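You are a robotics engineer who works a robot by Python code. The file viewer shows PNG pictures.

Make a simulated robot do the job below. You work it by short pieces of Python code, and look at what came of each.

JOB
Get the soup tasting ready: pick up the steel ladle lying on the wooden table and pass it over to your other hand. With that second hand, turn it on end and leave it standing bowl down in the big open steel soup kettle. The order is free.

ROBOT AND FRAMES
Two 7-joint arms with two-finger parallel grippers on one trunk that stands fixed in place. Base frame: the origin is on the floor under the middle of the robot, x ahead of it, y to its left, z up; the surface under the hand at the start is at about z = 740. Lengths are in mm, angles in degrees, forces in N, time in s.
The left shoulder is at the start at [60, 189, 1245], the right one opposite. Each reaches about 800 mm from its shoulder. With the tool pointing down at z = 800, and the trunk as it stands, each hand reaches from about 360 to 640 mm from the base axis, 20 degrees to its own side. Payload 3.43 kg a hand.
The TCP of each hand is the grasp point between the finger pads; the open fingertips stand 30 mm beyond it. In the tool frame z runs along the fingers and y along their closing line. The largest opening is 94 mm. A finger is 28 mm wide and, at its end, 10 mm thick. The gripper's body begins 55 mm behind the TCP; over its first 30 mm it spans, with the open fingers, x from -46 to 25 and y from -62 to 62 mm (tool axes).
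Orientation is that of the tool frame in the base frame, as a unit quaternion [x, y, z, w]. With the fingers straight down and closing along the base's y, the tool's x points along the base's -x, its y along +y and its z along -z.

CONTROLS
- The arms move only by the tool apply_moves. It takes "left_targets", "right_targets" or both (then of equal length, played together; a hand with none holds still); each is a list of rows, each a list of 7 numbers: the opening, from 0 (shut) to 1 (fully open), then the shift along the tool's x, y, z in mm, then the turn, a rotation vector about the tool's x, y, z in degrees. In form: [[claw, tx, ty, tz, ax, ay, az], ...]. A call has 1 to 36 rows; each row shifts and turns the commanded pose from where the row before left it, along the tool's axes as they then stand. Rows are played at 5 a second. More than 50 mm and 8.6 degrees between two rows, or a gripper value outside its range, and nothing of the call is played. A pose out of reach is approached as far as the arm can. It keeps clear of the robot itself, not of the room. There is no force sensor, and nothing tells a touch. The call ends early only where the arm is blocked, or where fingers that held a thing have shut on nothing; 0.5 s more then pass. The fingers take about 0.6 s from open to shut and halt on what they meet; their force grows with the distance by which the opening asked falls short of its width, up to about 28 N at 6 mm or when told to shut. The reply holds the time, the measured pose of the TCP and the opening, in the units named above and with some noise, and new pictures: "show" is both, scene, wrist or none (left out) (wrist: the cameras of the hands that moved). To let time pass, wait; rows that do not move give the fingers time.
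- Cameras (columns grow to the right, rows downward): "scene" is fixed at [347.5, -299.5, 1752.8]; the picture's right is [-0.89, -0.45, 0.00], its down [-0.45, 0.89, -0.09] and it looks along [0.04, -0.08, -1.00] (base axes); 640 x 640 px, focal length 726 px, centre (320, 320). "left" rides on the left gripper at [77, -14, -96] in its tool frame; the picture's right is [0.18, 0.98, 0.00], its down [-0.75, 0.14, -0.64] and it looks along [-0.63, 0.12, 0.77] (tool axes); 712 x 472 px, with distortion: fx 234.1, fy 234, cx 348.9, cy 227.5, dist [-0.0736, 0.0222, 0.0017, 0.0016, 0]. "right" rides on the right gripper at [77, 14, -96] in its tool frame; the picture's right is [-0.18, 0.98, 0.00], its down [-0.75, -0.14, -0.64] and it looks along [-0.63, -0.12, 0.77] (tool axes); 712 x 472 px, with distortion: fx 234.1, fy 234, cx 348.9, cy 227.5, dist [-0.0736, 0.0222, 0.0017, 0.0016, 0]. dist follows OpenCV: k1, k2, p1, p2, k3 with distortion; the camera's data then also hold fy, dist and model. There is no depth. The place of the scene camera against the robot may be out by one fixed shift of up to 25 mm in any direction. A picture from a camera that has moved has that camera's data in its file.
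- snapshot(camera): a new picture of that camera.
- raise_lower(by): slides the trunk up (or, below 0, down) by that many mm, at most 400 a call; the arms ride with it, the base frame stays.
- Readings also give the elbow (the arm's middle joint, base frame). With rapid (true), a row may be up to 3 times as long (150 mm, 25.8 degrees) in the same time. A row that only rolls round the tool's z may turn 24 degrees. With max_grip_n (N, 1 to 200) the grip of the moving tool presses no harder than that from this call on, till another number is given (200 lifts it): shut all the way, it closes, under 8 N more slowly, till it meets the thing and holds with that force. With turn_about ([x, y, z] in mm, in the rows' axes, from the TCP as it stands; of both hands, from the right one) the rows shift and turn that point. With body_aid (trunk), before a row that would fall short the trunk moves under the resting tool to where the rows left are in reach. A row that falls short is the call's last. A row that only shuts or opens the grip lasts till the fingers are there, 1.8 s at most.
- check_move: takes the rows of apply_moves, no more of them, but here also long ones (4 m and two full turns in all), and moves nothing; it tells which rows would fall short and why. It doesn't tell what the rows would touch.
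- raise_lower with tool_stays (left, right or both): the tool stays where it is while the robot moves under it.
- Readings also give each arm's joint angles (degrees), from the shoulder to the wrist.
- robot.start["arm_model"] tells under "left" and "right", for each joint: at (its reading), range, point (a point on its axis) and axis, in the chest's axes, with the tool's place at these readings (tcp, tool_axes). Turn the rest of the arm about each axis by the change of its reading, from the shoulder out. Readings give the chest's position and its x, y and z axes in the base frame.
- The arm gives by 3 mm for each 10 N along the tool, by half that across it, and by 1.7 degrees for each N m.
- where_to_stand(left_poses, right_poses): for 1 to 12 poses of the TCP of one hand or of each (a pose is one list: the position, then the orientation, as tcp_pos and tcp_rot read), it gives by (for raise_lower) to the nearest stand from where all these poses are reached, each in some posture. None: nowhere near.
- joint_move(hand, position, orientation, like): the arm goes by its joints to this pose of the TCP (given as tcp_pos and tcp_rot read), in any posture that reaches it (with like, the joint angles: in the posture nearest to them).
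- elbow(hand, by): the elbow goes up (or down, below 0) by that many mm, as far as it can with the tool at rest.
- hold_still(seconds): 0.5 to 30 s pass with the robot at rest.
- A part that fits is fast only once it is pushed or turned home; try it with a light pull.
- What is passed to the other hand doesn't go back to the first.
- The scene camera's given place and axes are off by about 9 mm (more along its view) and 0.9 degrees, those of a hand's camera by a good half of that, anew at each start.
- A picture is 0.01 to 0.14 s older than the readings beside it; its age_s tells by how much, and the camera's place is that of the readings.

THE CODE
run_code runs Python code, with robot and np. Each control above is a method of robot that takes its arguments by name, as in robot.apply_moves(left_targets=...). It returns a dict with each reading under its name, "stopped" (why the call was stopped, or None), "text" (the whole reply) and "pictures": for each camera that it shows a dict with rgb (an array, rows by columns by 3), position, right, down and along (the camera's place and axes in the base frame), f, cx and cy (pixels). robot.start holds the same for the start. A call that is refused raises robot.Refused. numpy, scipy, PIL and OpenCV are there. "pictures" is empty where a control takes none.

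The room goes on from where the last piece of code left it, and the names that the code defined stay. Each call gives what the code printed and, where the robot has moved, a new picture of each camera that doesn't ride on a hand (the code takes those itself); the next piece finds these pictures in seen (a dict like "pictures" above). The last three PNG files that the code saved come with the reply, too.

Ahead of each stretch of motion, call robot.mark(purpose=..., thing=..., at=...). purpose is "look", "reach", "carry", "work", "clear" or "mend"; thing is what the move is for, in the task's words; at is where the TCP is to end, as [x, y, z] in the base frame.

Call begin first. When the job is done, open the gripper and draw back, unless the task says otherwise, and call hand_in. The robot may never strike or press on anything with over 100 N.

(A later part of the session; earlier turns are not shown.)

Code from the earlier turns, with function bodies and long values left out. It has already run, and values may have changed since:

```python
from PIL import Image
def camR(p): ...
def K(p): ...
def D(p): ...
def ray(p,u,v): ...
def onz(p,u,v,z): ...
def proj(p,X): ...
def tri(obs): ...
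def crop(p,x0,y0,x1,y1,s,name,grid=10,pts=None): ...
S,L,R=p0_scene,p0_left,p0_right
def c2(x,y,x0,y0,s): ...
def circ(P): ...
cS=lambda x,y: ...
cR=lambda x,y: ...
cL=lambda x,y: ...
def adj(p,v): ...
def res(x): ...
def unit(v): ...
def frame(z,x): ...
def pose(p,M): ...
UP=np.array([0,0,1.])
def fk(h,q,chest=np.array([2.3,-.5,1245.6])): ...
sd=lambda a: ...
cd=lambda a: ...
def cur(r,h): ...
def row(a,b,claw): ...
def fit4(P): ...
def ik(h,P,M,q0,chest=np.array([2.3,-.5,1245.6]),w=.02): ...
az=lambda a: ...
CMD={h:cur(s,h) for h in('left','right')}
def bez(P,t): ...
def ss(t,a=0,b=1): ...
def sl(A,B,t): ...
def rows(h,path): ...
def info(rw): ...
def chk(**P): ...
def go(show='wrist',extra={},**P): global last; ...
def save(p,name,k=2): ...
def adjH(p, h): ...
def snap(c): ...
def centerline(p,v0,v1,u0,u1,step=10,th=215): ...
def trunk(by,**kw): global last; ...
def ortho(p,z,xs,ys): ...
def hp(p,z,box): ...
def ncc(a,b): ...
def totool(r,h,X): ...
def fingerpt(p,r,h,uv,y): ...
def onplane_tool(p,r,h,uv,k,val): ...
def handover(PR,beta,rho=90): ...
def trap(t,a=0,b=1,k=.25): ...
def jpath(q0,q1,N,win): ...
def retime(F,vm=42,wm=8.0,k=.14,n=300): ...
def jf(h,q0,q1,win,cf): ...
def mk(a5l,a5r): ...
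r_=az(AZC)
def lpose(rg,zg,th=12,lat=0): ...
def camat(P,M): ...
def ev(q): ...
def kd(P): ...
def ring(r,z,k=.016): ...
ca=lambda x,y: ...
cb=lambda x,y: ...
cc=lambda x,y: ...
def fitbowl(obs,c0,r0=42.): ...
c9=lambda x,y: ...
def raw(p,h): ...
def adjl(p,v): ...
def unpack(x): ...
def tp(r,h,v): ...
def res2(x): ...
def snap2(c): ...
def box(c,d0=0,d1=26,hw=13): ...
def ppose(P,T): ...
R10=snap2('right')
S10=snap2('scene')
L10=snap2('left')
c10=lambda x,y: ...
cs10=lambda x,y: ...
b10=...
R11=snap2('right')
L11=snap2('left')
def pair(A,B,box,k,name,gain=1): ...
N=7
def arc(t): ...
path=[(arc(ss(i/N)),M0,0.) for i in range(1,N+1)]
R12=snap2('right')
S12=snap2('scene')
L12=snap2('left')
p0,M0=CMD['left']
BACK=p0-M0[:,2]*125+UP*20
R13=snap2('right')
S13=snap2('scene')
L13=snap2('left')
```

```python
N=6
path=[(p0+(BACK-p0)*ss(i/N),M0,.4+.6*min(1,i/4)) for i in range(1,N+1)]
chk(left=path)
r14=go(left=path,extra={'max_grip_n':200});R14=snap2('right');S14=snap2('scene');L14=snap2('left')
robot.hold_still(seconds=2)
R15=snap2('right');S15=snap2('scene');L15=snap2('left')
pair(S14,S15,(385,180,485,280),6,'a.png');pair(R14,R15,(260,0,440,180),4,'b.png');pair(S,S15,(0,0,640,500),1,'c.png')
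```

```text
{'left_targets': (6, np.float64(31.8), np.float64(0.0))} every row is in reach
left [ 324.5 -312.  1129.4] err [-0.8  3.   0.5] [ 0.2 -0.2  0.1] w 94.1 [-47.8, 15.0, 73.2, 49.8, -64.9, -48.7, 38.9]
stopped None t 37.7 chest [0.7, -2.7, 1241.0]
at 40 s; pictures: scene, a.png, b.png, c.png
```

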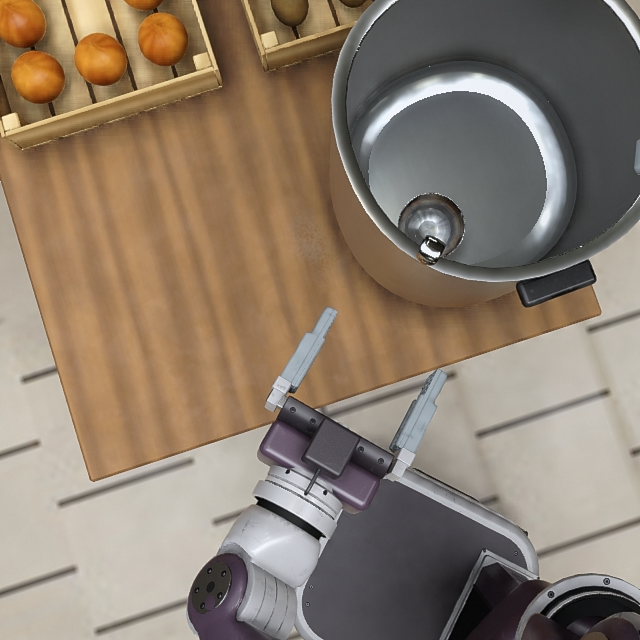

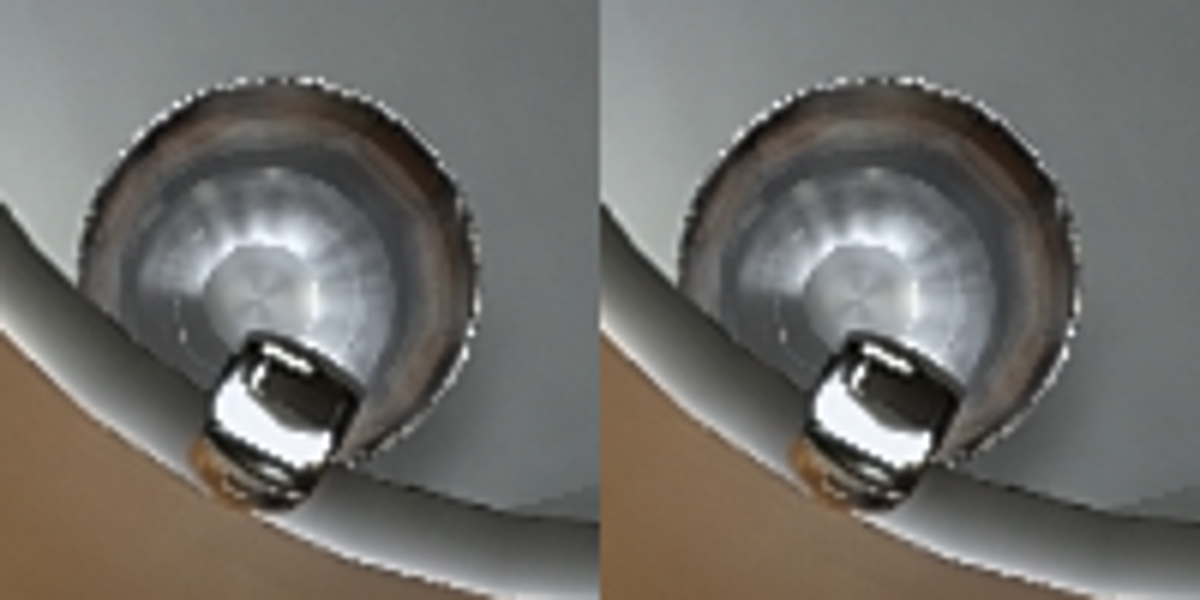

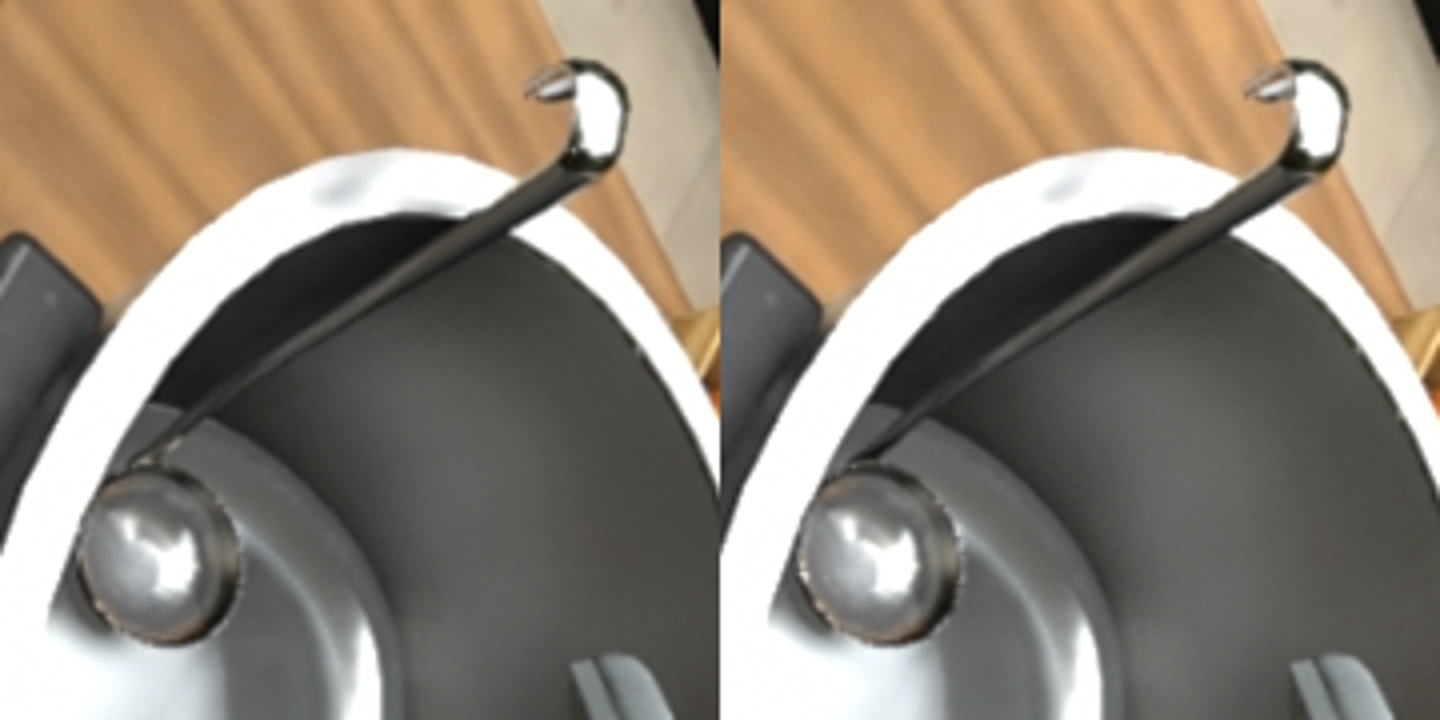

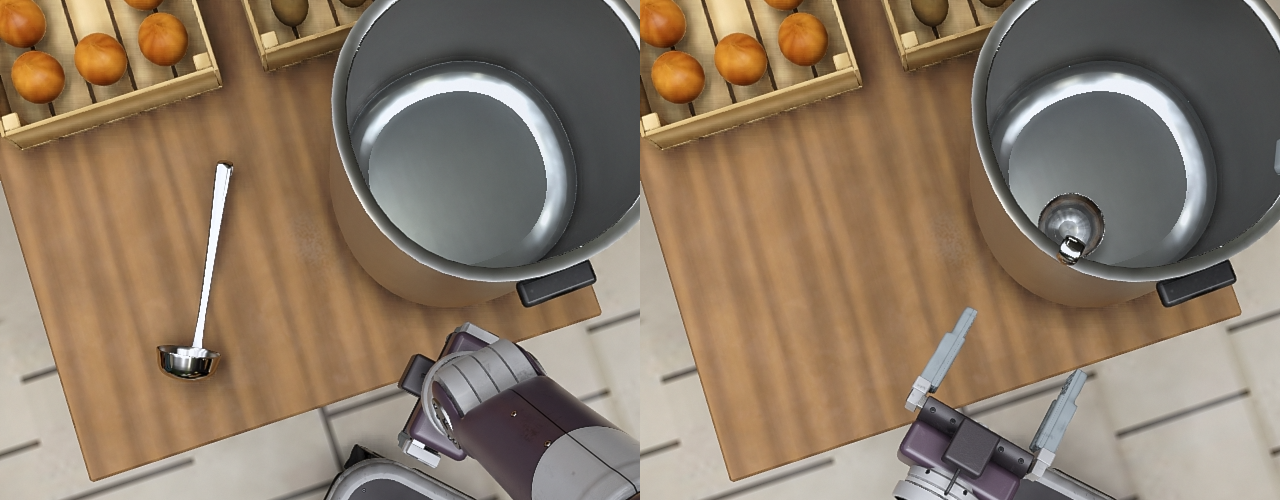

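Request:
hand_in()

```text
Handed in.
```

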